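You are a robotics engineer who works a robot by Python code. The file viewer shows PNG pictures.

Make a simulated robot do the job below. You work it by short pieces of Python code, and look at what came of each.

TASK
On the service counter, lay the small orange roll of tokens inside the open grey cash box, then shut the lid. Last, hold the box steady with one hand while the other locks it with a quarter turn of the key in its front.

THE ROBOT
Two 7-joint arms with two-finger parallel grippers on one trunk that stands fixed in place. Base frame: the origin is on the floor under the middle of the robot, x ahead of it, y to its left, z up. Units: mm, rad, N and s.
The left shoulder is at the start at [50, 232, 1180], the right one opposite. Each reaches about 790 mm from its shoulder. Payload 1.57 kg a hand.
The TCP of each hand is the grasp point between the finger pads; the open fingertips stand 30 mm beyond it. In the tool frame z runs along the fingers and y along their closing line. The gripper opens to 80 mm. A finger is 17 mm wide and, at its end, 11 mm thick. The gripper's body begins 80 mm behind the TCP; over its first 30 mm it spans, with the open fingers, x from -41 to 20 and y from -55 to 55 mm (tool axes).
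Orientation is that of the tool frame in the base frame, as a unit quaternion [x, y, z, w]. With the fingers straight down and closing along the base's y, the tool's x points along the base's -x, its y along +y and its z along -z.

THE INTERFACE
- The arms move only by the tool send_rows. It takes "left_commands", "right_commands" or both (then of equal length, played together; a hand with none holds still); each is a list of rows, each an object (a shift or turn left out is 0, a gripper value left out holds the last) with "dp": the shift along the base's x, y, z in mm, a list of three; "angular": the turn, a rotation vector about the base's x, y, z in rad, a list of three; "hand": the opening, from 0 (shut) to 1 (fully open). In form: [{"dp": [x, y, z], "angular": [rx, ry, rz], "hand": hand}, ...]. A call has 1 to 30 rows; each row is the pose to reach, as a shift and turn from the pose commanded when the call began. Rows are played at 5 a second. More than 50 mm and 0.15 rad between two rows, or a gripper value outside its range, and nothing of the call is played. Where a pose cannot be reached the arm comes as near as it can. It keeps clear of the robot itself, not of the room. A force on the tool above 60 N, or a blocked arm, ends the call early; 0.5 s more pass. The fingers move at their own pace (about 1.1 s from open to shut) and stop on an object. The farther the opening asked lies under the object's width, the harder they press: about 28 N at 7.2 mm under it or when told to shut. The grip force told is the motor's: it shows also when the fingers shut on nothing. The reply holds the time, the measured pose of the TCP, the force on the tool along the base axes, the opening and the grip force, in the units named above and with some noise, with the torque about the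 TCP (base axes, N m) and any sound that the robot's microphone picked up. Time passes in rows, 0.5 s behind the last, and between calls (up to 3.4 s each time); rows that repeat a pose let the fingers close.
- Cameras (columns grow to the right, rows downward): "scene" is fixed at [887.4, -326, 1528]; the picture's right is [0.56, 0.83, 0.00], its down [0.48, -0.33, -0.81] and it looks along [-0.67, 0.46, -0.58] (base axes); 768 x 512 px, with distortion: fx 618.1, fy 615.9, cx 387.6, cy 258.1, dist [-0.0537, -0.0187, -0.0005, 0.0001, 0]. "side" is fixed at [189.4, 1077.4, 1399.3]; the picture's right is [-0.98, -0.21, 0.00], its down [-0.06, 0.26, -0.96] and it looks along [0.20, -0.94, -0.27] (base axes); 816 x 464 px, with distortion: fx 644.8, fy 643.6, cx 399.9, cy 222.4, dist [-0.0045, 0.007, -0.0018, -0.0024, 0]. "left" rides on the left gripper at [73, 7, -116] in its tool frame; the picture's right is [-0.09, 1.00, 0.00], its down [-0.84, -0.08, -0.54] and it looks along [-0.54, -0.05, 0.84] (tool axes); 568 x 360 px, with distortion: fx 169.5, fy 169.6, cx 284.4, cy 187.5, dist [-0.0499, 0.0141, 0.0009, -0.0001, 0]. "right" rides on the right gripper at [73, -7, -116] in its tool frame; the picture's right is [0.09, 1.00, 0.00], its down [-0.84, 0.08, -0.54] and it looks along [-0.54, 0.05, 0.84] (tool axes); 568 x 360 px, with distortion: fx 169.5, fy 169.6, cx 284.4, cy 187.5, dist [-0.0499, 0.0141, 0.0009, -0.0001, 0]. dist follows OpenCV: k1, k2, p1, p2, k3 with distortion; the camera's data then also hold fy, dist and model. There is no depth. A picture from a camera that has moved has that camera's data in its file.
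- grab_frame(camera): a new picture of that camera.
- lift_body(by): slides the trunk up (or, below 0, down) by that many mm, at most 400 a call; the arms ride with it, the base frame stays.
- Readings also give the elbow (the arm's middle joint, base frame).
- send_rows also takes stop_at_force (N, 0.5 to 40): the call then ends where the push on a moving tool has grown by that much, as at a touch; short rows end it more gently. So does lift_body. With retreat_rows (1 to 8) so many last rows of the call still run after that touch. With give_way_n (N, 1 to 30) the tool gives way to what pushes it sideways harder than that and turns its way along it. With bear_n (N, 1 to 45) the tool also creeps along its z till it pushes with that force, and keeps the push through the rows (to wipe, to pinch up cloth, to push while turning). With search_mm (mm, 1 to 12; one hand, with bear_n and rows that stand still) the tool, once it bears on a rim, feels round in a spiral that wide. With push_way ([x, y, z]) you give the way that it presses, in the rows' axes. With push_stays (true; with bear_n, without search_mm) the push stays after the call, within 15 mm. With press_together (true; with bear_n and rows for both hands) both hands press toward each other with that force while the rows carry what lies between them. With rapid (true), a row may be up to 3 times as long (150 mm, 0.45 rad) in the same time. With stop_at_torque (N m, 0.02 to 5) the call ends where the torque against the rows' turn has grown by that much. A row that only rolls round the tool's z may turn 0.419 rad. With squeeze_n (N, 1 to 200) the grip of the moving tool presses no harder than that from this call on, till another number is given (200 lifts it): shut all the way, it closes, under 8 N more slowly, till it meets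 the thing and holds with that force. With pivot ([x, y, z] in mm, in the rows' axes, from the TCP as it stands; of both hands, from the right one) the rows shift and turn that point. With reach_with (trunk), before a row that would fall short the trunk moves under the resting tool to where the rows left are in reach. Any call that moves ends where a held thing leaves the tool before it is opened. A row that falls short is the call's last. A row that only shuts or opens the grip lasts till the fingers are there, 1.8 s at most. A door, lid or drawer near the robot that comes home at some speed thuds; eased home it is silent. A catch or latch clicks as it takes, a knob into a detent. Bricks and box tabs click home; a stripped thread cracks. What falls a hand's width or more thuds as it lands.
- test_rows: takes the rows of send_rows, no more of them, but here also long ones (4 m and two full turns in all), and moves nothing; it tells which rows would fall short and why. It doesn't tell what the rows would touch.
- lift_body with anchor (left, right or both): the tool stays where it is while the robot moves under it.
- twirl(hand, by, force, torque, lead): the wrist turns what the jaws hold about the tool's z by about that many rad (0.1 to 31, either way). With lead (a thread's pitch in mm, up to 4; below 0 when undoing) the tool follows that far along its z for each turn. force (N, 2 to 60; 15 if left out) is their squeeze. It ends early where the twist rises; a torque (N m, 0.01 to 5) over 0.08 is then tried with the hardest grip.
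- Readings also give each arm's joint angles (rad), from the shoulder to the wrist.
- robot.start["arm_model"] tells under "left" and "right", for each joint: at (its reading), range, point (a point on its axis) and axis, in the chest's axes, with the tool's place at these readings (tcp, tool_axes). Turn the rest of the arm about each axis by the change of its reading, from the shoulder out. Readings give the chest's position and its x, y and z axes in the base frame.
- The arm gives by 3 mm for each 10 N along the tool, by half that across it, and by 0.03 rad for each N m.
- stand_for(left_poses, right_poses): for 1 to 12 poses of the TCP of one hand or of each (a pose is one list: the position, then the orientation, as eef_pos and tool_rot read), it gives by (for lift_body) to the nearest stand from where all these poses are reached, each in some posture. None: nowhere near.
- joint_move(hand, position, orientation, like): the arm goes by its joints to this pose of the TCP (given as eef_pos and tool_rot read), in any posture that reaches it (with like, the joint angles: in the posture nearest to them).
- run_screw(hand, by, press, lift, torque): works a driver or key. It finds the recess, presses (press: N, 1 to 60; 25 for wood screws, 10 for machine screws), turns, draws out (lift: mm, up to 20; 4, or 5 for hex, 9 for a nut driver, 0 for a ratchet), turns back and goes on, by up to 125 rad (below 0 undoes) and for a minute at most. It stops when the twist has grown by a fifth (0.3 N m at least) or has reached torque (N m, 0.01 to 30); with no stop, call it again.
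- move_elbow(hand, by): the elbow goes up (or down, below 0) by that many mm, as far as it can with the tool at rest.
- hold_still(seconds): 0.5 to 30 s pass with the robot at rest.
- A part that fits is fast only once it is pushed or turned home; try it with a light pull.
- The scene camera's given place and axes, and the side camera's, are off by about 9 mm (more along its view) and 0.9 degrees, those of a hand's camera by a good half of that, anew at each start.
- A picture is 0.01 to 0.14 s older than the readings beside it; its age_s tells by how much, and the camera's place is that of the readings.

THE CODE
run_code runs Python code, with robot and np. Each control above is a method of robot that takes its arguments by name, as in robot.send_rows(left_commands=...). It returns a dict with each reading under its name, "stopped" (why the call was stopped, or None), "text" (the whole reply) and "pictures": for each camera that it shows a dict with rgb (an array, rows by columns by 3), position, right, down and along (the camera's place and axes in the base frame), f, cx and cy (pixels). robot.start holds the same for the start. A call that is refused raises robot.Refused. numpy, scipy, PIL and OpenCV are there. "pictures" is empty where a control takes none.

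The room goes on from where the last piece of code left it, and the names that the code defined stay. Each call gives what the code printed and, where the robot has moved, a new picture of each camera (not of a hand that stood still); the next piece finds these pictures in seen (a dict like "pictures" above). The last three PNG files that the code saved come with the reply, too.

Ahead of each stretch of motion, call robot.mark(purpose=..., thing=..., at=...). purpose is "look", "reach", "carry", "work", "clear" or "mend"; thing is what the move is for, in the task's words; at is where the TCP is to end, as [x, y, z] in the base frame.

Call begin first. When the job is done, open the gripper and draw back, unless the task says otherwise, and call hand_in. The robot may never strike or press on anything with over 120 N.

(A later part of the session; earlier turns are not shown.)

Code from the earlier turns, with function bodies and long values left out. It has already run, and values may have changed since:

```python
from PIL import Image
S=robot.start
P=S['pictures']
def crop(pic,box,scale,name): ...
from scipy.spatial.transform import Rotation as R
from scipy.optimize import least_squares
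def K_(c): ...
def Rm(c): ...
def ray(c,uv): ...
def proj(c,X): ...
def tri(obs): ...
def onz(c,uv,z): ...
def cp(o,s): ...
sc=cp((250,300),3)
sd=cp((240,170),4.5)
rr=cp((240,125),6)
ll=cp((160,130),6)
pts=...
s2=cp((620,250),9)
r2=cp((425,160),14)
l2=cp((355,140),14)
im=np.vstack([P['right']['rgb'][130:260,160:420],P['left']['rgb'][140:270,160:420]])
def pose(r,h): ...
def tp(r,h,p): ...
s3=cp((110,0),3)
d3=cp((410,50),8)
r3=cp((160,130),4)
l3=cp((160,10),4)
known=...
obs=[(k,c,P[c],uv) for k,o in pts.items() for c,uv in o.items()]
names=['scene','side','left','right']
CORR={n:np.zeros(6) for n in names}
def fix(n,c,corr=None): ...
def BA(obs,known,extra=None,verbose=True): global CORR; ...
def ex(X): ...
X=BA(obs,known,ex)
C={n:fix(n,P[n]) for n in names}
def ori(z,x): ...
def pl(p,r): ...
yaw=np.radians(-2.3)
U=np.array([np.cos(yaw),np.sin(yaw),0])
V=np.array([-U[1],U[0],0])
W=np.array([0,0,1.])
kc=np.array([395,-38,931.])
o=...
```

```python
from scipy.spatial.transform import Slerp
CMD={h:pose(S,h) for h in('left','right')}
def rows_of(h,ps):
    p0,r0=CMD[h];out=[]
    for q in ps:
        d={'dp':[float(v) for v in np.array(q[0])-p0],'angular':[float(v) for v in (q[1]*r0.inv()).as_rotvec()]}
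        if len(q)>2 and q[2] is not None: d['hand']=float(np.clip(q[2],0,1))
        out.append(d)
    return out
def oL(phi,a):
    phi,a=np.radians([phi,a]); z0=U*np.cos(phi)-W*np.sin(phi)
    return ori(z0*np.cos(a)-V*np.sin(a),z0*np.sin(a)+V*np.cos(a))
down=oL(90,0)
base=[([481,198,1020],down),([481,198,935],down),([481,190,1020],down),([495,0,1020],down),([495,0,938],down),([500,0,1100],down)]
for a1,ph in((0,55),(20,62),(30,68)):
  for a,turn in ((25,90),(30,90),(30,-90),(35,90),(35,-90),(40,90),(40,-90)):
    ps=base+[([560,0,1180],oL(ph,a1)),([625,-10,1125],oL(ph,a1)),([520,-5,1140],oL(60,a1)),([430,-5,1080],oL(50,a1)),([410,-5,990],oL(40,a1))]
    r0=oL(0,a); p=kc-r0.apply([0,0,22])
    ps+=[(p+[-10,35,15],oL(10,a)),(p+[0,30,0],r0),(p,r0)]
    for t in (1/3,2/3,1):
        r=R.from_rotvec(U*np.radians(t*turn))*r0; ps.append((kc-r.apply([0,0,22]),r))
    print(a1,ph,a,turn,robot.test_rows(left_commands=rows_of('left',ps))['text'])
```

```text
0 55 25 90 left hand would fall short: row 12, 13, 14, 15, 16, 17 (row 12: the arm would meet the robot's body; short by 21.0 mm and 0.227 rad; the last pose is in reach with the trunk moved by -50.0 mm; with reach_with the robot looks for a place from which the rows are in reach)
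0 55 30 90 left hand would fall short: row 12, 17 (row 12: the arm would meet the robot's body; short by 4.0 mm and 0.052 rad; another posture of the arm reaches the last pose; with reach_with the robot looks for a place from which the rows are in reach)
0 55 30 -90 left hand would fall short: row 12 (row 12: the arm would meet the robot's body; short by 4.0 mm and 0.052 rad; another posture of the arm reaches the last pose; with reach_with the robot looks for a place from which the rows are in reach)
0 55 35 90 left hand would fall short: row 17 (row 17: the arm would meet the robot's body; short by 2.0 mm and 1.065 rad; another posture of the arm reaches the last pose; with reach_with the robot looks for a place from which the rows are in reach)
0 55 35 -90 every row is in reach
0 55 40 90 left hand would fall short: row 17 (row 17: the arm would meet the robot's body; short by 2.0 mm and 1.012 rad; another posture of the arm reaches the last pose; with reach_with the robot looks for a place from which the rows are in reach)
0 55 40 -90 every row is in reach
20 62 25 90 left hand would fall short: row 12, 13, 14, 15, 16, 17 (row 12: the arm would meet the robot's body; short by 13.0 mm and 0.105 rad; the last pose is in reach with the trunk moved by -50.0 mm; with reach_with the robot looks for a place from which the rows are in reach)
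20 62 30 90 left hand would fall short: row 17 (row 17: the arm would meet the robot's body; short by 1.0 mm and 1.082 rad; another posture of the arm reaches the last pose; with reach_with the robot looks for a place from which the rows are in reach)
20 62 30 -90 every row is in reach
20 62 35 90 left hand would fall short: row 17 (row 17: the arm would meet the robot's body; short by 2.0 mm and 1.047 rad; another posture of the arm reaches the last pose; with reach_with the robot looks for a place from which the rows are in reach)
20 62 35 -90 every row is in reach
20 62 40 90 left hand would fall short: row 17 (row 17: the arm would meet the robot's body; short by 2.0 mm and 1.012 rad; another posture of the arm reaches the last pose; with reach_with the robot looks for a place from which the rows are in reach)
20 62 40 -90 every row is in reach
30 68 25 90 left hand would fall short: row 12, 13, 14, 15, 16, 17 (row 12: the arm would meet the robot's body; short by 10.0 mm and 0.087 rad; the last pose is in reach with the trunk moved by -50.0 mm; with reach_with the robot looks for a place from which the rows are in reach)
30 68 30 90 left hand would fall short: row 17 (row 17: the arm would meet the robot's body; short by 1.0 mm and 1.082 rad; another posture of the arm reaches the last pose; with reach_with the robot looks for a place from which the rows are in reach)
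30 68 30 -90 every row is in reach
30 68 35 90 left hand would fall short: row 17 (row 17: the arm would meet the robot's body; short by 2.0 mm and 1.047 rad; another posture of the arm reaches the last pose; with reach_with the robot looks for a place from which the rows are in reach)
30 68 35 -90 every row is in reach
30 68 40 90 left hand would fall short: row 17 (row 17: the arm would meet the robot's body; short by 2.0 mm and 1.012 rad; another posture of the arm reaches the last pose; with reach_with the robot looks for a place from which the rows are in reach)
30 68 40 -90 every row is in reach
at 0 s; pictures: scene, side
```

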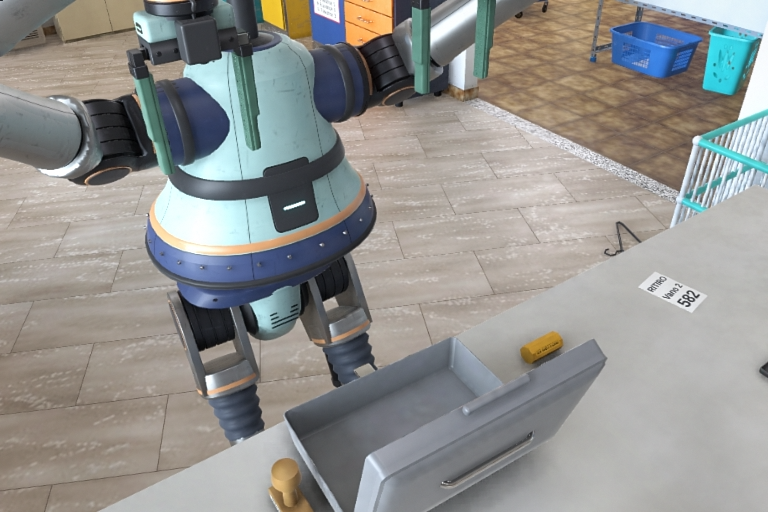

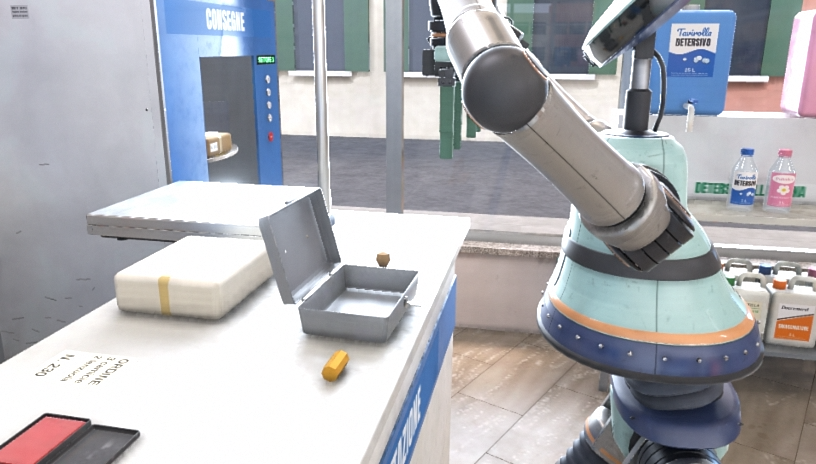

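```python
AM=S['arm_model']
def fk(h,q,cz=1180.7,full=False):
    m=AM[h];Rr=np.eye(3);t=np.zeros(3);js=[]
    for i in range(7):
        p=np.array(m['point'][i]);a=np.array(m['axis'][i]);a=a/np.linalg.norm(a)
        js.append(Rr@p+t+[0,0,cz])
        Q=R.from_rotvec(a*(q[i]-m['at'][i])).as_matrix()
        t=t+Rr@(p-Q@p);Rr=Rr@Q
    pos=Rr@np.array(m['tcp'])+t+[0,0,cz];rot=R.from_matrix(Rr@np.array(m['tool_axes']).T)
    return (pos,rot,js) if full else (pos,rot)
def ik(h,p,r,q0,cz=1180.7,w=1.0,mid=0.0):
    lo,hi=np.array(AM[h]['range']).T
    q0=np.clip(q0,lo+1e-4,hi-1e-4)
    def f(q):
        a,b=fk(h,q,cz);return np.r_[a-p,300*(b*r.inv()).as_rotvec(),w*(q-q0),mid*(q-(lo+hi)/2)/(hi-lo)*2]
    o=least_squares(f,q0,bounds=(lo,hi));return o.x,np.linalg.norm(o.fun[:6])
def follow(h,ps,q0,cz=1180.7,pr=True):
    q=np.array(q0);pa,ra=fk(h,q,cz)
    for k,it in enumerate(ps):
        p,r=np.array(it[0],float),it[1]
        n=int(max(np.linalg.norm(p-pa)/60,(r*ra.inv()).magnitude()/0.25))+1
        sl=Slerp([0,1],R.concatenate([ra,r]))
        for s in np.linspace(0,1,n+1)[1:]: q,e=ik(h,pa+(p-pa)*s,sl(s),q,cz,mid=0.2)
        pa,ra=p,r
        js=fk(h,q,cz,True)[2]
        if pr: print(k+1,q.round(2),round(e,1),'elbow',js[3].round(),'wrist',js[5].round())
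    return q
a1,ph,a,turn=20,62,32,90
ps=base+[([560,0,1180],oL(ph,a1)),([625,-10,1125],oL(ph,a1)),([520,-5,1140],oL(60,a1)),([430,-5,1080],oL(50,a1)),([410,-5,990],oL(40,a1))]
r0=oL(0,a); p=kc-r0.apply([0,0,22])
ps+=[(p+[-10,35,15],oL(10,a)),(p+[0,30,0],r0),(p,r0)]
for t in (1/3,2/3,1):
    r=R.from_rotvec(U*np.radians(t*turn))*r0; ps.append((kc-r.apply([0,0,22]),r))
follow('left',ps,S['left_joint angles'])
```

```text
1 [ 1.68  0.7  -1.56  1.59  1.65 -1.65 -0.72] 0.0 elbow [ 287.  406. 1206.] wrist [ 481.  198. 1230.]
2 [ 1.52  0.7  -1.62  1.59  1.53 -1.49 -0.72] 0.0 elbow [ 288.  407. 1168.] wrist [ 481.  198. 1145.]
3 [ 1.66  0.68 -1.54  1.58  1.64 -1.66 -0.7 ] 0.0 elbow [ 291.  401. 1203.] wrist [ 481.  190. 1230.]
4 [ 1.66  0.1  -1.53  1.18  1.63 -1.65 -0.53] 0.0 elbow [ 344.  241. 1207.] wrist [ 495.   -0. 1230.]
5 [ 1.52  0.1  -1.6   1.19  1.53 -1.52 -0.53] 0.0 elbow [ 344.  242. 1164.] wrist [ 495.   -0. 1148.]
6 [ 1.78  0.05 -1.44  1.04  1.69 -1.79 -0.59] 0.0 elbow [ 338.  226. 1245.] wrist [ 500.   -0. 1310.]
7 [ 1.79  0.3  -1.3   1.33  1.49 -1.39 -0.64] 0.0 elbow [ 329.  300. 1248.] wrist [ 470.   75. 1354.]
8 [ 1.69  0.16 -1.33  1.01  1.44 -1.27 -0.84] 0.0 elbow [ 341.  260. 1221.] wrist [ 535.   65. 1299.]
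9 [ 1.71  0.39 -1.32  1.62  1.38 -1.35 -0.44] 0.0 elbow [ 327.  325. 1225.] wrist [ 424.   71. 1311.]
10 [ 1.6   0.49 -1.41  2.17  1.   -1.37 -0.03] 0.0 elbow [ 318.  354. 1191.] wrist [ 306.   72. 1231.]
11 [ 1.37  0.49 -1.65  2.3   0.41 -1.38  0.14] 0.0 elbow [ 313.  354. 1124.] wrist [ 262.   73. 1117.]
12 [ 1.06  0.65 -2.03  2.31 -0.75 -1.23  0.28] 0.0 elbow [ 261.  395. 1054.] wrist [196. 128. 977.]
13 [ 1.    0.6  -2.06  2.14 -1.   -1.25  0.34] 0.0 elbow [ 259.  383. 1036.] wrist [203. 123. 931.]
14 [ 0.97  0.49 -2.02  2.09 -0.95 -1.27  0.29] 0.0 elbow [ 266.  356. 1023.] wrist [203.  93. 931.]
15 [ 1.15  0.42 -2.02  2.24 -0.45 -1.4  -0.3 ] 0.0 elbow [ 299.  337. 1061.] wrist [203.  76. 992.]
16 [ 1.29  0.23 -1.95  2.24  0.   -1.66 -0.74] 0.0 elbow [ 327.  282. 1092.] wrist [ 201.   31. 1037.]
17 [ 1.37 -0.   -1.92  2.08  0.34 -1.91 -1.1 ] 0.0 elbow [ 337.  212. 1114.] wrist [ 198.  -30. 1054.]
at 0 s; pictures: none, as the robot has not moved
```

```python
import re,time
def keypath(a,turn,dz,h='left'):
    off=np.array([0,0,dz])
    ps=[(np.array([480,100,1150]),oL(70,10)),(np.array([410,-5,990])+off,oL(40,20))]
    r0=oL(0,a); p=kc+off-r0.apply([0,0,22])
    ps+=[(p+[-5,35,0],r0),(p,r0)]
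    for t in (.25,.5,.75,.9,1):
        r=R.from_rotvec(U*np.radians(t*turn))*r0; ps.append((kc+off-r.apply([0,0,22]),r))
    return ps
t0=time.time()
for dz in (0,50,100,150,200,250,300):
    for a in (0,10,17,24,30):
        o=[]
        for turn in (96,-96):
            t=robot.test_rows(left_commands=rows_of('left',keypath(a,turn,dz)))['text']
            o.append('OK' if t.startswith('every') else re.sub(r'; (another|the last|with).*','',t[27:]).replace("the arm would meet the robot's ",''))
        print(dz,a,o)
    if time.time()-t0>100: break
```

```text
0 0 [' row 3, 4, 5, 6, 7, 8, 9 (row 3: body; short by 34.0 mm and 0.401 rad', ' row 3, 4, 5, 6, 7, 8, 9 (row 3: body; short by 34.0 mm and 0.401 rad']
0 10 [' row 3, 4, 5, 6, 7, 8, 9 (row 3: body; short by 30.0 mm and 0.332 rad', ' row 3, 4, 5, 6, 7, 8, 9 (row 3: body; short by 30.0 mm and 0.332 rad']
0 17 [' row 3, 4, 5, 6, 7, 8, 9 (row 3: body; short by 26.0 mm and 0.279 rad', ' row 3, 4, 5, 6, 7, 8, 9 (row 3: body; short by 26.0 mm and 0.279 rad']
0 24 [' row 3, 4, 5, 6, 7, 8, 9 (row 3: body; short by 18.0 mm and 0.192 rad', ' row 3, 4, 5, 6, 7, 8, 9 (row 3: body; short by 18.0 mm and 0.192 rad']
0 30 [' row 8, 9 (row 8: body; short by 0.0 mm and 1.1 rad', 'OK']
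50 0 [' row 3, 4, 5, 6, 7, 8, 9 (row 3: body; short by 26.0 mm and 0.314 rad', ' row 3, 4, 5, 6, 7, 8, 9 (row 3: body; short by 26.0 mm and 0.314 rad']
50 10 [' row 3, 4, 5, 6, 7, 8, 9 (row 3: body; short by 25.0 mm and 0.262 rad', ' row 3, 4, 5, 6, 7, 8, 9 (row 3: body; short by 25.0 mm and 0.262 rad']
50 17 [' row 3, 4, 5, 6, 7, 8, 9 (row 3: body; short by 23.0 mm and 0.244 rad', ' row 3, 4, 5, 6, 7, 8, 9 (row 3: body; short by 23.0 mm and 0.244 rad']
50 24 [' row 3, 4, 5, 6, 9 (row 3: body; short by 18.0 mm and 0.192 rad', ' row 3, 4, 5, 6, 7, 8, 9 (row 3: body; short by 18.0 mm and 0.192 rad']
50 30 [' row 8, 9 (row 8: body; short by 0.0 mm and 1.012 rad', 'OK']
100 0 [' row 3, 4, 5, 6, 7, 8, 9 (row 3: body; short by 18.0 mm and 0.209 rad', ' row 3, 4, 5, 6, 7, 8, 9 (row 3: body; short by 18.0 mm and 0.209 rad']
100 10 [' row 3, 4, 5, 6, 7, 8, 9 (row 3: body; short by 12.0 mm and 0.122 rad', ' row 3, 4, 5, 6, 7, 8, 9 (row 3: body; short by 12.0 mm and 0.122 rad']
100 17 [' row 3, 4, 5, 9 (row 3: body; short by 9.0 mm and 0.087 rad', ' row 3, 4, 5, 6, 7, 8, 9 (row 3: body; short by 9.0 mm and 0.087 rad']
100 24 [' row 3, 4, 5, 9 (row 3: body; short by 7.0 mm and 0.07 rad', ' row 3, 4, 5, 6, 7, 8, 9 (row 3: body; short by 7.0 mm and 0.07 rad']
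100 30 [' row 8 (row 8: the arm would meet the other arm; short by 2.0 mm and 4.363 rad', 'OK']
150 0 [' row 3, 4, 5, 6, 7, 8, 9 (row 3: body; short by 14.0 mm and 0.157 rad', ' row 3, 4, 5, 6, 7, 8, 9 (row 3: body; short by 14.0 mm and 0.157 rad']
150 10 [' row 3, 4, 5, 6, 7, 8, 9 (row 3: body; short by 12.0 mm and 0.122 rad', ' row 3, 4, 5, 6, 7, 8, 9 (row 3: body; short by 12.0 mm and 0.122 rad']
150 17 [' row 9 (row 9: the arm would meet the other arm; short by 1.0 mm and 4.608 rad', ' row 5, 6, 7, 8, 9 (row 5: body; short by 1.0 mm and 0.07 rad']
150 24 [' row 3, 9 (row 3: joint 4 at its end (1 is at the shoulder); short by 35.0 mm and 0.367 rad', ' row 3, 6, 7, 8, 9 (row 3: joint 4 at its end (1 is at the shoulder); short by 35.0 mm and 0.367 rad']
150 30 [' row 3, 4, 8 (row 3: joint 4 at its end (1 is at the shoulder); short by 39.0 mm and 0.419 rad', ' row 3, 4 (row 3: joint 4 at its end (1 is at the shoulder); short by 39.0 mm and 0.419 rad']
at 0 s; pictures: scene, side
```

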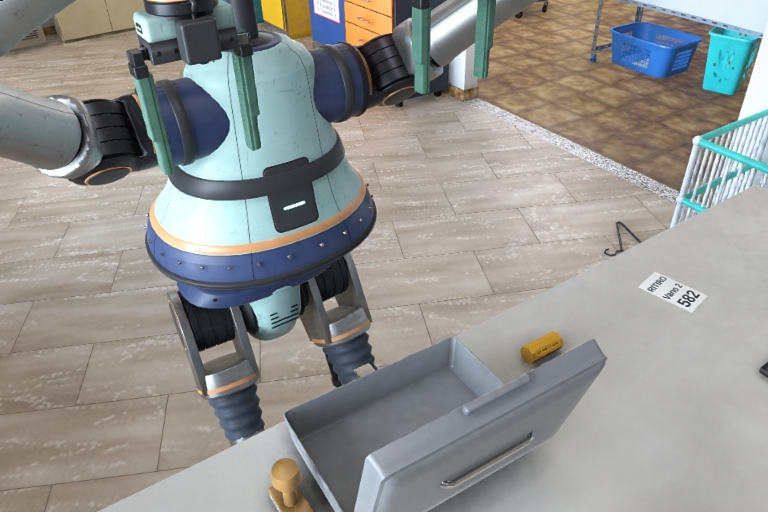

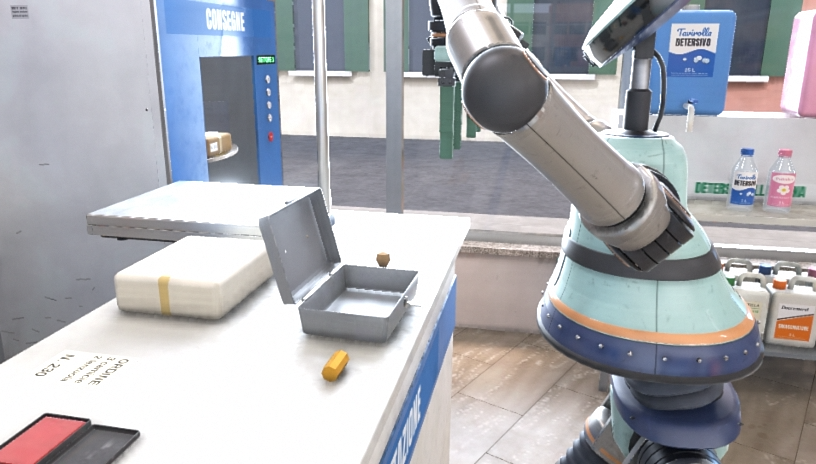

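```python
def oH(h,phi,a,sx=1):
    s=1 if h=='left' else -1
    phi,a=np.radians([phi,a]); z0=U*np.cos(phi)-W*np.sin(phi)
    return ori(z0*np.cos(a)-s*V*np.sin(a),sx*(z0*np.sin(a)+s*V*np.cos(a)))
def short(t): return 'OK' if t.startswith('every') else re.sub(r'; with reach_with[^)]*','',t).replace("the arm would meet the robot's ",'').replace(' hand would fall short','')
def keytest(h,a,turn,dz,sx=1):
    off=np.array([0,0,dz]);s=1 if h=='left' else -1
    o='right' if h=='left' else 'left'
    r0=oH(h,0,a,sx); p=kc+off-r0.apply([0,0,20])
    ps=[(np.array([430,s*130,1230]),oH(h,70,5,sx)),(np.array([430,-38+s*20,1000])+off,oH(h,30,5,sx))]
    ps+=[(p+[-15,0,0],r0),(p,r0)]
    for t in (.25,.5,.75,.9,1):
        r=R.from_rotvec(U*np.radians(t*turn))*r0; ps.append((kc+off-r.apply([0,0,20]),r))
    po=[(np.array([490,-40-s*80,1005])+off,ori([0,s*0.6,-0.8],[-1,0,0]))]*len(ps)
    return short(robot.test_rows(**{h+'_commands':rows_of(h,ps),o+'_commands':rows_of(o,po)})['text'])
t0=time.time()
for h in('left','right'):
  for dz in (200,250,300):
    for turn in (96,-96): print(h,dz,turn,keytest(h,0,turn,dz))
print(time.time()-t0)
```

```text
left 200 96 left: row 3, 4, 6, 7, 8, 9 (row 3: body; short by 19.0 mm and 0.105 rad; the last pose is in reach with the trunk moved by -50.0 mm)
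left 200 -96 left: row 3, 4, 6, 7, 8 (row 3: body; short by 19.0 mm and 0.105 rad; the last pose is in reach with the trunk moved by -50.0 mm)
left 250 96 left: row 3, 4, 5, 6, 7, 8, 9 (row 3: body; short by 13.0 mm and 0.07 rad; another posture of the arm reaches the last pose)
left 250 -96 left: row 3, 4, 5, 6, 7, 8, 9 (row 3: body; short by 13.0 mm and 0.07 rad; another posture of the arm reaches the last pose)
left 300 96 left: row 3, 9 (row 3: body; short by 4.0 mm and 0.017 rad; another posture of the arm reaches the last pose)
left 300 -96 left: row 3 (row 3: body; short by 4.0 mm and 0.017 rad; another posture of the arm reaches the last pose)
right 200 96 right: row 1, 2, 3, 6, 7, 8, 9 (row 1: joint 6, 7 at its end (1 is at the shoulder); short by 35.0 mm and 0.401 rad; another posture of the arm reaches the last pose)
right 200 -96 right: row 1, 2, 3, 6, 7, 8, 9 (row 1: joint 6, 7 at its end (1 is at the shoulder); short by 35.0 mm and 0.401 rad; another posture of the arm reaches the last pose)
right 250 96 right: row 1, 2, 3, 4, 5, 6, 7, 8, 9 (row 1: joint 6, 7 at its end (1 is at the shoulder); short by 35.0 mm and 0.401 rad; another posture of the arm reaches the last pose)
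right 250 -96 right: row 1, 2, 3, 4, 5, 6, 7, 8, 9 (row 1: joint 6, 7 at its end (1 is at the shoulder); short by 35.0 mm and 0.401 rad; another posture of the arm reaches the last pose)
right 300 96 right: row 1, 2, 3 (row 1: joint 6, 7 at its end (1 is at the shoulder); short by 35.0 mm and 0.401 rad; another posture of the arm reaches the last pose)
right 300 -96 right: row 1, 2, 3, 7, 8, 9 (row 1: joint 6, 7 at its end (1 is at the shoulder); short by 35.0 mm and 0.401 rad; another posture of the arm reaches the last pose)
33.993890047073364
at 0 s; pictures: scene, side
```

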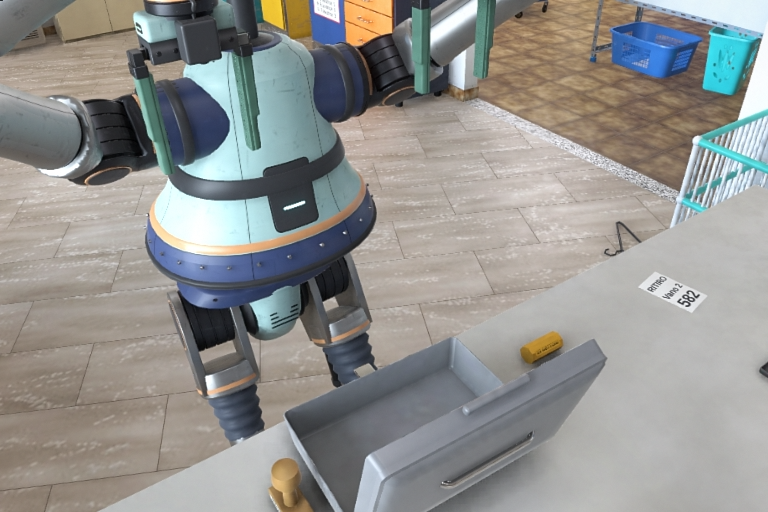

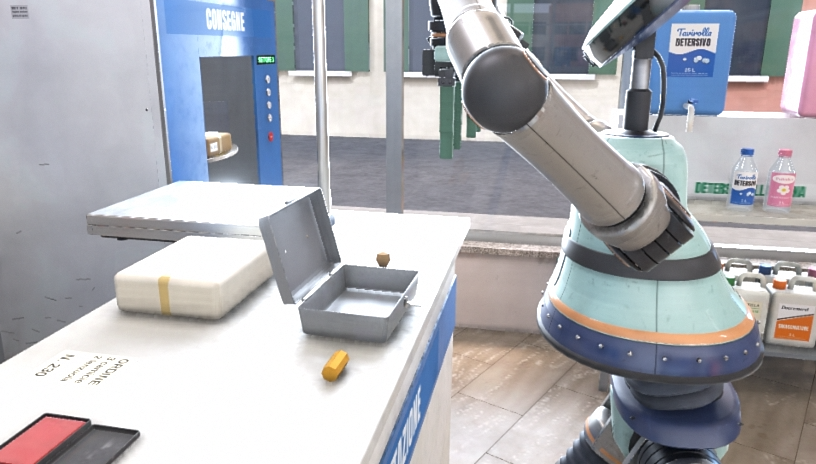

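```python
def rows_of(h,ps):
    p0,r0=CMD[h];out=[];prev=np.zeros(3)
    for q in ps:
        v=(q[1]*r0.inv()).as_rotvec();n=np.linalg.norm(v)
        if n>1e-6:
            v2=v*(n-2*np.pi)/n
            if np.linalg.norm(v2-prev)<np.linalg.norm(v-prev): v=v2
        prev=v
        d={'dp':[float(x) for x in np.array(q[0])-p0],'angular':[float(x) for x in v]}
        if len(q)>2 and q[2] is not None: d['hand']=float(np.clip(q[2],0,1))
        out.append(d)
    return out
for a in (28,32,36,40,45):
  for turn in (100,-100):
    a1,ph=20,62
    ps=base+[([560,0,1180],oL(ph,a1)),([625,-10,1125],oL(ph,a1)),([520,-5,1140],oL(60,a1)),([430,-5,1080],oL(50,a1)),([400,-5,975],oL(40,a1))]
    r0=oL(0,a); p=kc-r0.apply([0,0,22])
    ps+=[(p+[-10,35,15],oL(10,a)),(p-r0.apply([0,0,25]),r0),(p,r0)]
    for t in (1/4,1/2,3/4,1):
        r=R.from_rotvec(U*np.radians(t*turn))*r0; ps.append((kc-r.apply([0,0,22]),r))
    ps.append((kc-r.apply([0,0,55]),r))
    print(a,turn,short(robot.test_rows(left_commands=rows_of('left',ps))['text']))
```

```text
28 100 left: row 12, 13, 14, 15, 19 (row 12: body; short by 6.0 mm and 0.07 rad; the last pose is in reach with the trunk moved by -200.0 mm)
28 -100 left: row 12, 13, 14, 15, 16, 17, 18, 19 (row 12: body; short by 6.0 mm and 0.07 rad; no clear posture reaches the last pose from here; it does with the tool turned by [0.122, -0.052, -0.227] rad about the base axes)
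32 100 left: row 13, 19 (row 13: body; short by 22.0 mm and 0.157 rad; the last pose is in reach with the trunk moved by -100.0 mm)
32 -100 left: row 13, 19 (row 13: body; short by 22.0 mm and 0.157 rad; the last pose is in reach with the trunk moved by -100.0 mm)
36 100 OK
36 -100 left: row 18, 19 (row 18: body; short by 1.0 mm and 0.105 rad; the last pose is in reach with the trunk moved by -100.0 mm)
40 100 OK
40 -100 left: row 18, 19 (row 18: body; short by 2.0 mm and 0.157 rad; the last pose is in reach with the trunk moved by -100.0 mm)
45 100 OK
45 -100 left: row 18, 19 (row 18: body; short by 4.0 mm and 0.262 rad; the last pose is in reach with the trunk moved by -150.0 mm)
at 0 s; pictures: scene, side
```

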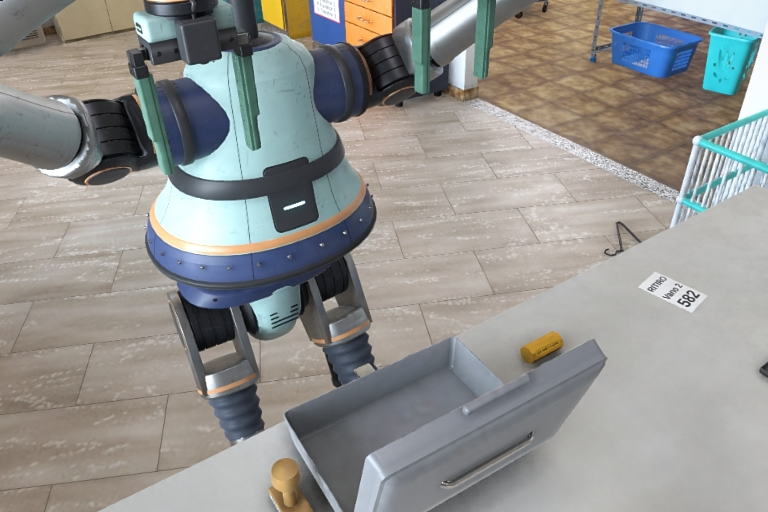

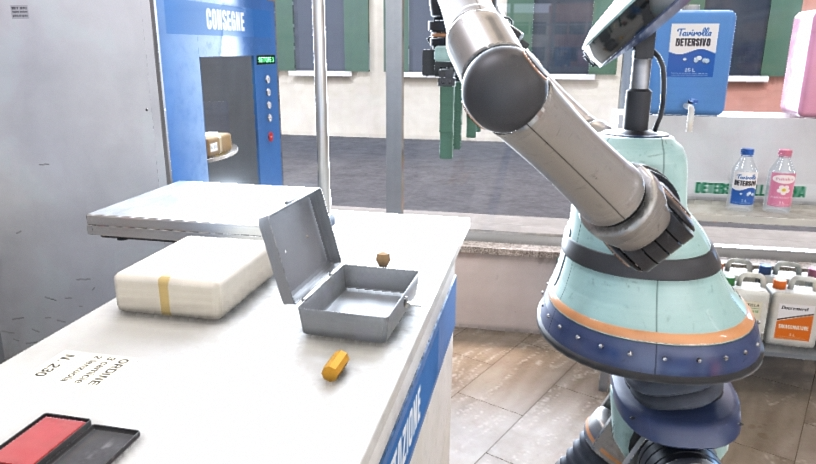

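```python
from scipy.interpolate import PchipInterpolator, CubicSpline
HAND={'left':1.0,'right':1.0}
def ease(n,acc=0.25):
    t=np.linspace(0,1,401);v=np.minimum(1,np.minimum(t,1-t)/acc+0.12);s=np.r_[0,np.cumsum((v[1:]+v[:-1])/2)];s/=s[-1]
    return np.interp(np.arange(1,n+1)/n,t,s)
def path(h,wps,v=40,w=0.135,n=None,acc=0.25):
    ps=[CMD[h][0]]+[np.array(q[0],float) for q in wps]; rs=[CMD[h][1]]+[q[1] for q in wps]
    hs=[HAND[h]]
    for q in wps: hs.append(q[2] if len(q)>2 and q[2] is not None else hs[-1])
    vs=[q[3] if len(q)>3 else v for q in wps]
    d=[max(np.linalg.norm(ps[i+1]-ps[i])/vs[i],(rs[i+1]*rs[i].inv()).magnitude()/w,0.05) for i in range(len(wps))]
    T=np.r_[0,np.cumsum(d)]
    fp=PchipInterpolator(T,np.array(ps)); fr=PchipInterpolator(T,np.array([(r*rs[0].inv()).as_rotvec() for r in rs])); fh=PchipInterpolator(T,hs)
    m=n or max(2,int(np.ceil(T[-1]*1.2)))
    while True:
        ts=ease(m,acc)*T[-1]
        out=[(fp(t),R.from_rotvec(fr(t))*rs[0],float(fh(t))) for t in ts]
        al=[(ps[0],rs[0])]+out
        if max(np.linalg.norm(b[0]-a[0]) for a,b in zip(al,al[1:]))<49 and max(np.linalg.norm((b[1]*rs[0].inv()).as_rotvec()-(a[1]*rs[0].inv()).as_rotvec()) for a,b in zip(al,al[1:]))<0.148: return out
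        m+=1
LAST=S
def show(r,hs=('left','right')):
    print('t',r['time'],'stopped',r['stopped'],'chest',r.get('chest position'))
    for h in hs:
        p,q=pose(r,h)
        print(h,p,'err',(p-CMD[h][0]).round(1),np.degrees((q*CMD[h][1].inv()).as_rotvec()).round(1),'F',r[h+'_wrist_force'],'T',r[h+'_torque'],'gap',r[h+'_finger_gap'],'grip',r[h+'_grasp_force'],'q',r[h+'_joint angles'])
    for l in r['text'].split('\n'):
        if not re.match(r'(left_|right_|time|chest|trunk)',l): print('  >',l)
def go(left=None,right=None,**kw):
    global LAST
    a={}
    if left: a['left_commands']=rows_of('left',left)
    if right: a['right_commands']=rows_of('right',right)
    r=robot.send_rows(**a,**kw);LAST=r
    for h,ps in(('left',left),('right',right)):
        if ps:
            CMD[h]=(np.array(ps[-1][0],float),ps[-1][1]) if not r['stopped'] else pose(r,h)
            if len(ps[-1])>2 and ps[-1][2] is not None: HAND[h]=ps[-1][2]
    show(r,[h for h,ps in(('left',left),('right',right)) if ps]);return r
gr=ori([0,0,-1],[np.sin(np.radians(1.5)),1,0])
ps=path('left',[([474,196,1075],gr,0.65),([481,198,995],gr,0.65,30)])
print(len(ps))
robot.mark(purpose='reach',thing='orange roll of tokens',at=[481,198,935])
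r1=go(left=ps)
```

```text
26
t 5.7 stopped None chest [-0.1, -0.1, 1179.6]
left [482.7 196.7 994.5] err [ 1.7 -1.3 -0.5] [-0.1  0.2  0.2] F [0.1, -0.6, 0.1] T [0.02, -0.01, -0.01] gap 52.2 grip 0.1 q [1.791, 0.686, -1.801, 1.59, 1.744, -1.48, -0.717]
  > left joints allow a turn about the tool's z of: [2.269, -3.84]
at 6 s; pictures: scene, left, side
```

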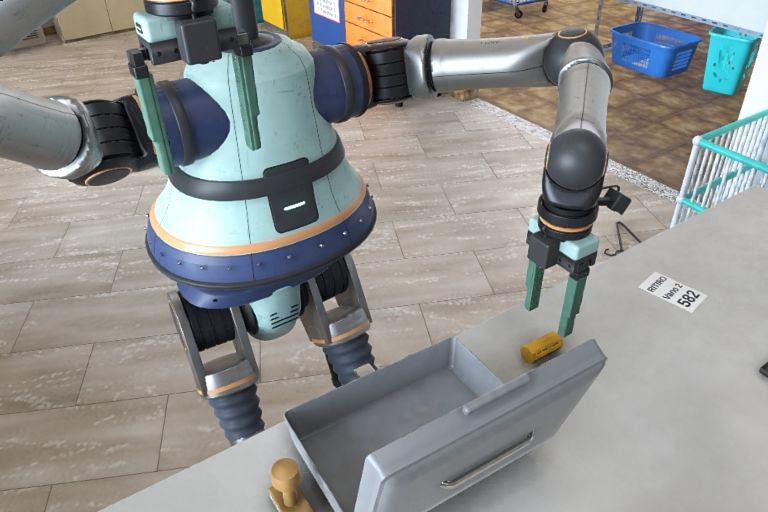

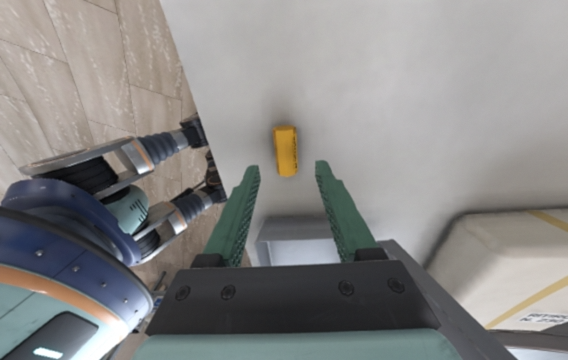

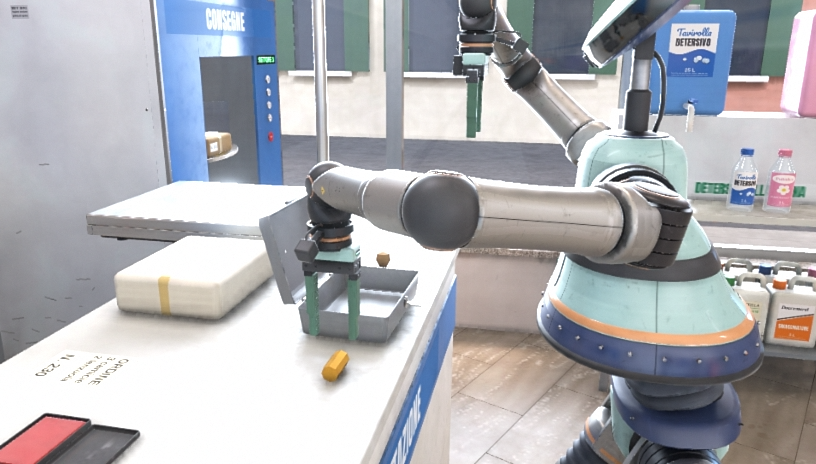

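```python
from PIL import ImageDraw
def snap(cams=('scene','side','left')):
    out={}
    for c in cams:
        g=robot.grab_frame(camera=c);out[c]=g['pictures'][c]
    return out,g
def over(n,c,box,scale,name,P3=(),lines=()):
    im=Image.fromarray(c['rgb'].astype(np.uint8)).crop(box);im=im.resize((int(im.width*scale),int(im.height*scale)),Image.BICUBIC)
    d=ImageDraw.Draw(im);cc=fix(n,c)
    f=lambda X:(proj(cc,X)+0.5-np.array(box[:2]))*scale
    for X in P3:
        u,v=f(X)[0];d.ellipse([u-3,v-3,u+3,v+3],outline=(255,0,0))
    for L in lines:
        L=np.array(L,float);Q=np.vstack([np.linspace(a,b,12) for a,b in zip(L,L[1:])]);d.line([tuple(x) for x in f(Q)],fill=(255,0,0))
    im.save(name)
P1=dict(seen);
tips=[tp(r1,'left',[x,y*31.5,30]) for x in(0,) for y in(-1,1)]+[[480.4,168.2,913.8],[481.9,227.1,913.3]]
over('scene',P1['scene'],(500,270,610,375),9,'a.png',tips)
over('side',P1['side'],(285,290,385,390),9,'b.png',tips)
over('left',P1['left'],(230,110,410,260),6,'c.png',tips+[X['FL'],X['BL']])
g=robot.grab_frame(camera='left');print(g.keys(),g['pictures']['left']['position'],P1['left']['position'])
```

```text
dict_keys(['stopped', 'text', 'taken', 'pictures']) [ 490.2  270.9 1111.7] [ 490.2  270.9 1111.7]
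at 6 s; pictures: a.png, b.png, c.png
```

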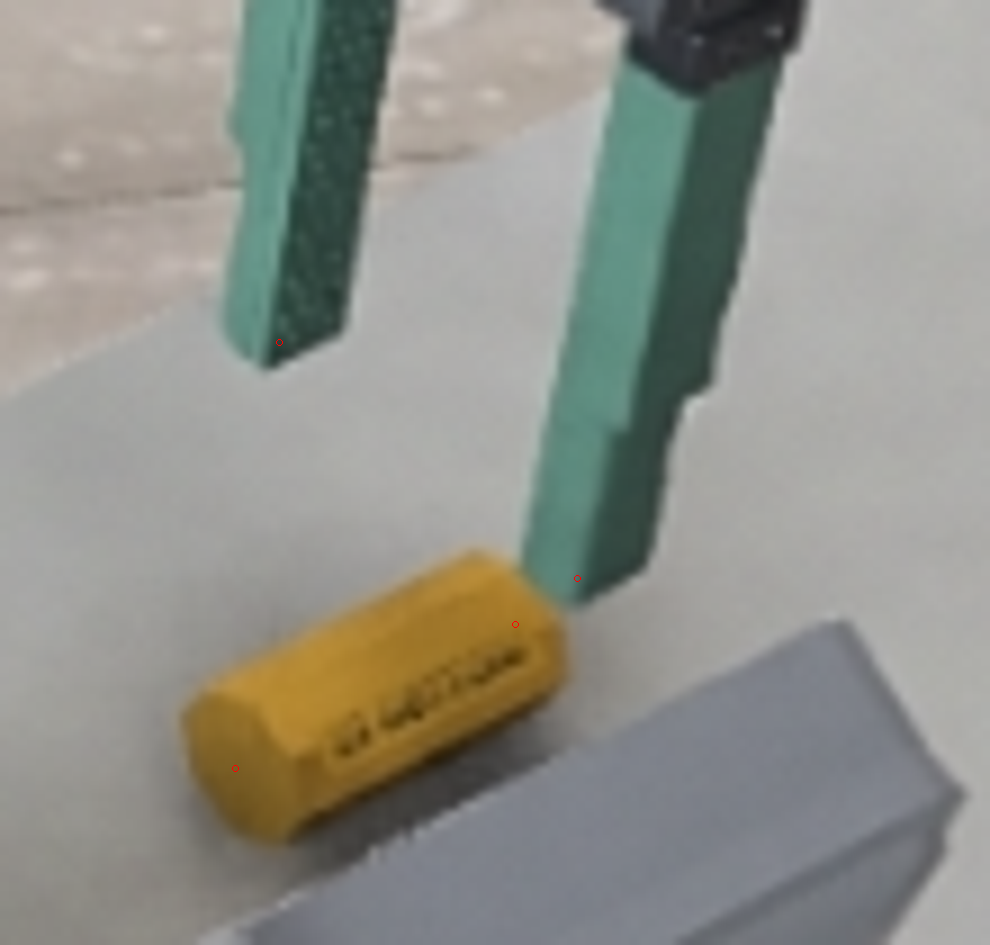

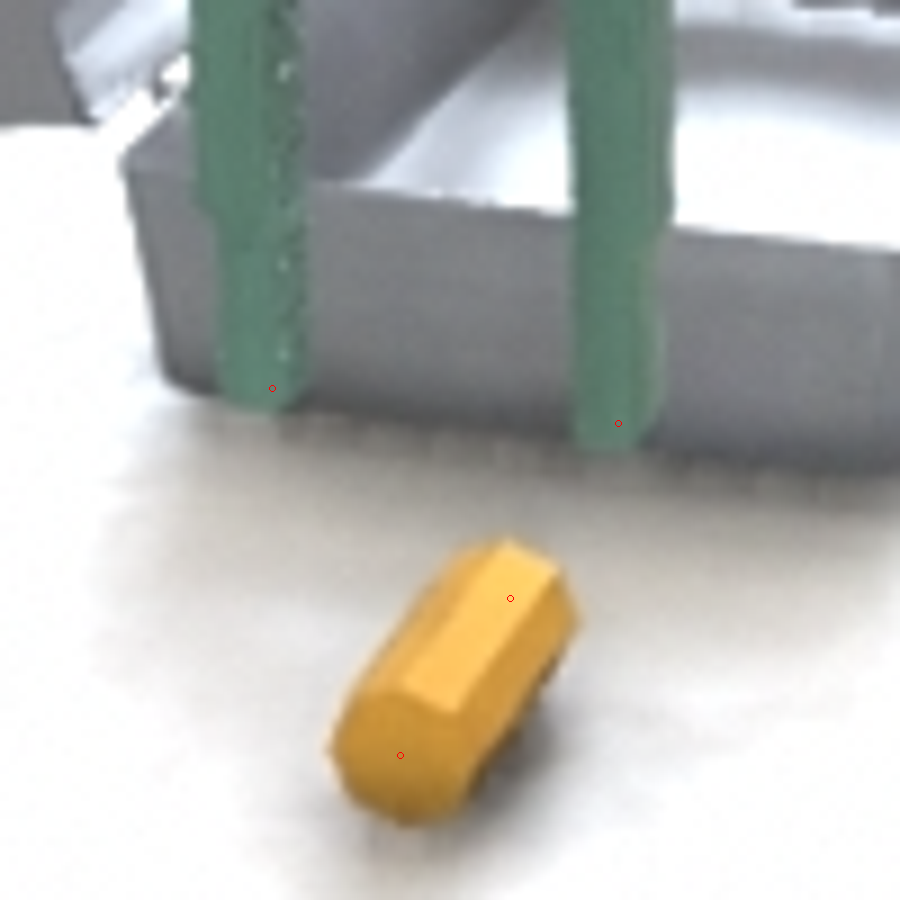

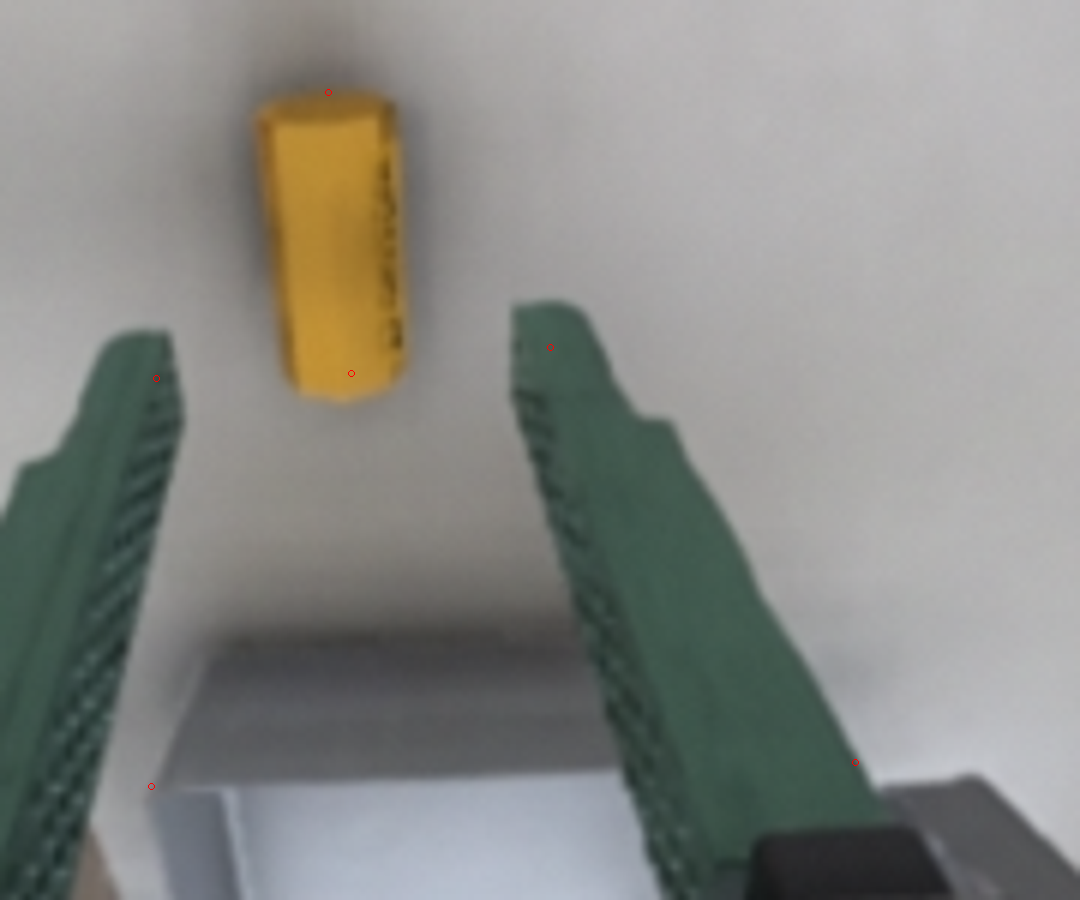

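```python
a1=cp((500,270),9); b1=cp((285,290),9); c1=cp((230,110),6)
known+=[('scene',P1['scene'],tp(r1,'left',[0,-26.1,30]),a1(308,350)),('scene',P1['scene'],tp(r1,'left',[0,36.5,30]),a1(615,588)),
('side',P1['side'],tp(r1,'left',[8,31,30]),b1(252,409)),('side',P1['side'],tp(r1,'left',[8,-31,30]),b1(606,449)),
('left',P1['left'],tp(r1,'left',[0,-26.1,30]),c1(178,378)),('left',P1['left'],tp(r1,'left',[0,26.1,30]),c1(513,348))]
obs+=[('FL','left',P1['left'],c1(150,792)),('rollL','left',P1['left'],c1(326,106)),('rollL','side',P1['side'],b1(402,757))]
ps=path('left',[([480,197,935],gr,0.65,18)])
r=go(left=ps)
r=go(left=[(CMD['left'][0],gr,0.0)],squeeze_n=20)
```

```text
t 7.1 stopped None chest [-0.2, 0.6, 1180.4]
left [479.6 195.7 934.1] err [-0.4 -1.3 -0.9] [-0.1  0.2  0.2] F [-0.5, 0.7, 0.3] T [-0.02, 0.0, -0.06] gap 52.2 grip 0.2 q [1.688, 0.677, -1.854, 1.595, 1.662, -1.36, -0.7]
  > left joints allow a turn about the tool's z of: [2.269, -3.665]
t 8.2 stopped None chest [-0.1, 0.6, 1180.4]
left [478.3 195.1 935. ] err [-1.7 -1.9  0. ] [-0.1  0.1  0.2] F [0.7, -0.6, 0.5] T [-0.02, -0.04, -0.03] gap 26.7 grip 18.7 q [1.688, 0.679, -1.855, 1.6, 1.66, -1.36, -0.698]
  > left joints allow a turn about the tool's z of: [2.269, -3.665]
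at 8 s; pictures: scene, left, side
```

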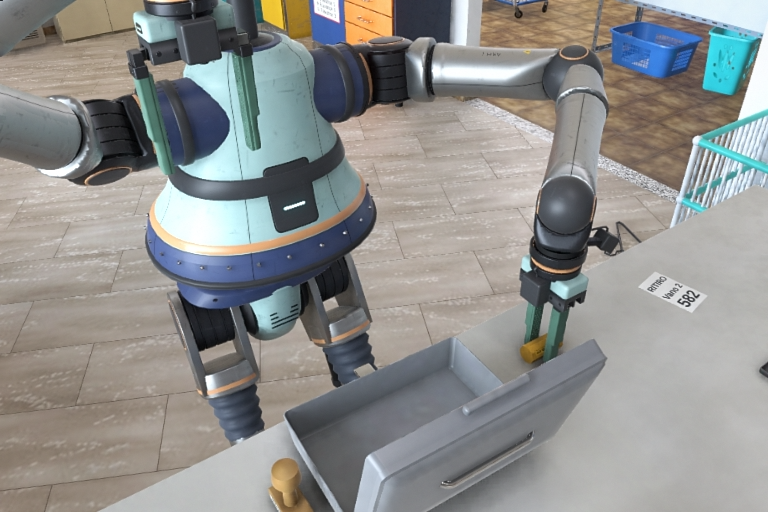

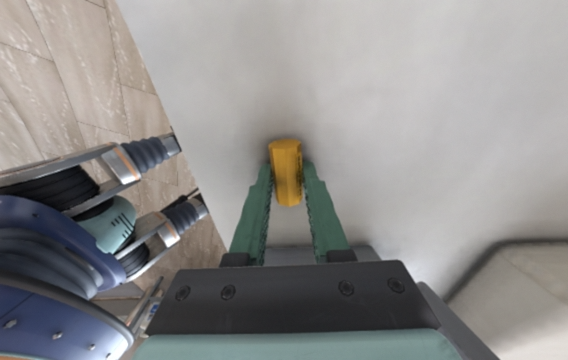

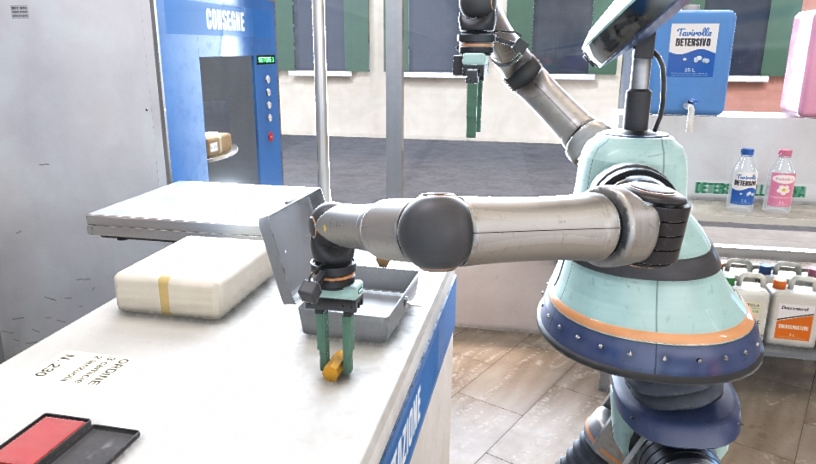

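```python
robot.mark(purpose='carry',thing='orange roll of tokens',at=[497,0,938])
ps=path('left',[([480,190,985],gr,0.0,22),([484,140,1018],gr,0.0,32),([493,45,1018],gr,0.0,35),([497,2,990],gr,0.0,30),([497,0,946],gr,0.0,18)],acc=0.15)
print(len(ps),[p[0].round().tolist() for p in ps])
r=go(left=ps)
if not r['stopped']:
    r=go(left=[([497,0,z],gr,0.0) for z in np.arange(944,931,-2.)],stop_at_force=3)
```

```text
14 [[480.0, 197.0, 943.0], [480.0, 195.0, 959.0], [480.0, 192.0, 978.0], [481.0, 181.0, 997.0], [483.0, 154.0, 1015.0], [485.0, 125.0, 1018.0], [488.0, 92.0, 1018.0], [492.0, 60.0, 1018.0], [494.0, 32.0, 1015.0], [497.0, 6.0, 998.0], [497.0, 1.0, 982.0], [497.0, 0.0, 966.0], [497.0, 0.0, 952.0], [497.0, -0.0, 946.0]]
t 11.4 stopped None chest [-0.1, 0.6, 1180.5]
left [495.5  -1.2 944.4] err [-1.5 -1.2 -1.6] [-0.1  0.2  0.2] F [0.5, -0.3, -2.1] T [0.01, 0.02, -0.01] gap 26.4 grip 18.5 q [1.667, 0.082, -1.82, 1.182, 1.756, -1.386, -0.525]
  > left joints allow a turn about the tool's z of: [2.443, -3.84]
t 13.2 stopped stopped in row 6 (left hand): the force on the tool changed by as much as was asked; the commanded pose now lies on the row's line, as far along as the tool got chest [-0.1, 0.6, 1180.5]
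left [ 4.983e+02 -2.000e-01  9.393e+02] err [0. 0. 0.] [0. 0. 0.] F [0.1, -0.2, -2.4] T [-0.03, 0.0, -0.02] gap 26.4 grip 18.1 q [1.653, 0.079, -1.82, 1.171, 1.747, -1.381, -0.532]
  > left joints allow a turn about the tool's z of: [2.443, -3.84]
  > stopped in row 6 (left hand): the force on the tool changed by as much as was asked; the commanded pose now lies on the row's line, as far along as the tool got
at 13 s; pictures: scene, left, side
```

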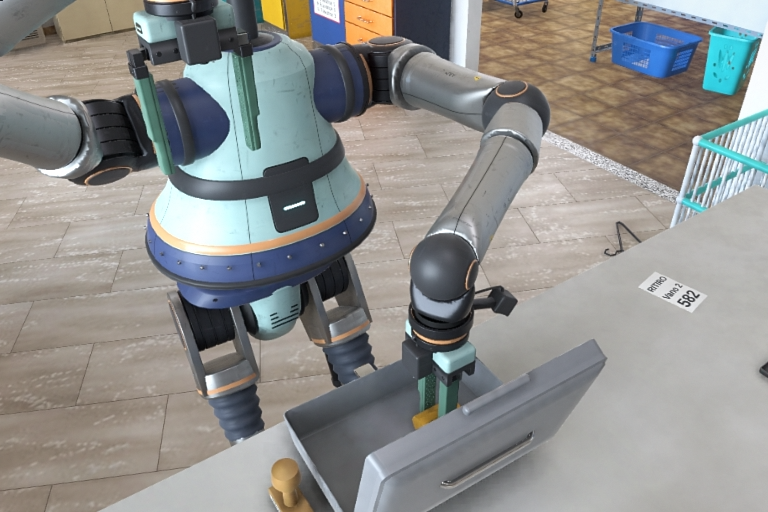

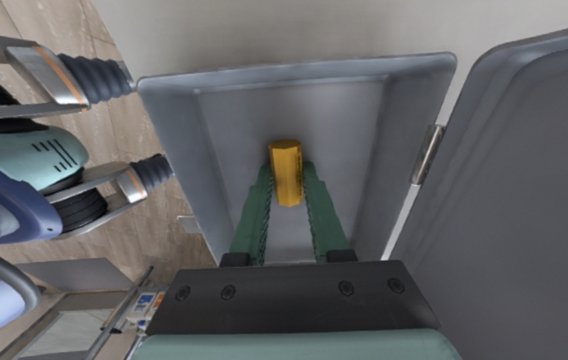

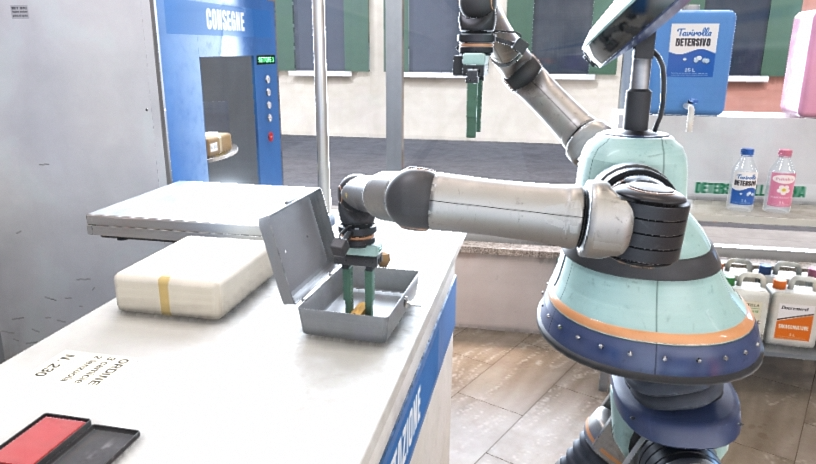

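```python
r2=r;P2=dict(seen)
over('left',P2['left'],(110,50,260,270),5,'a.png',[X['FL'],X['keyL'],X['keyR']])
over('left',P2['left'],(360,20,568,270),4.5,'b.png',[X['BL']])
over('side',P2['side'],(250,175,360,320),8,'c.png',[X['BL'],X['BR'],X['lidL'],X['lidR'],X['lidLo']])
```

```text
at 13 s; pictures: a.png, b.png, c.png
```

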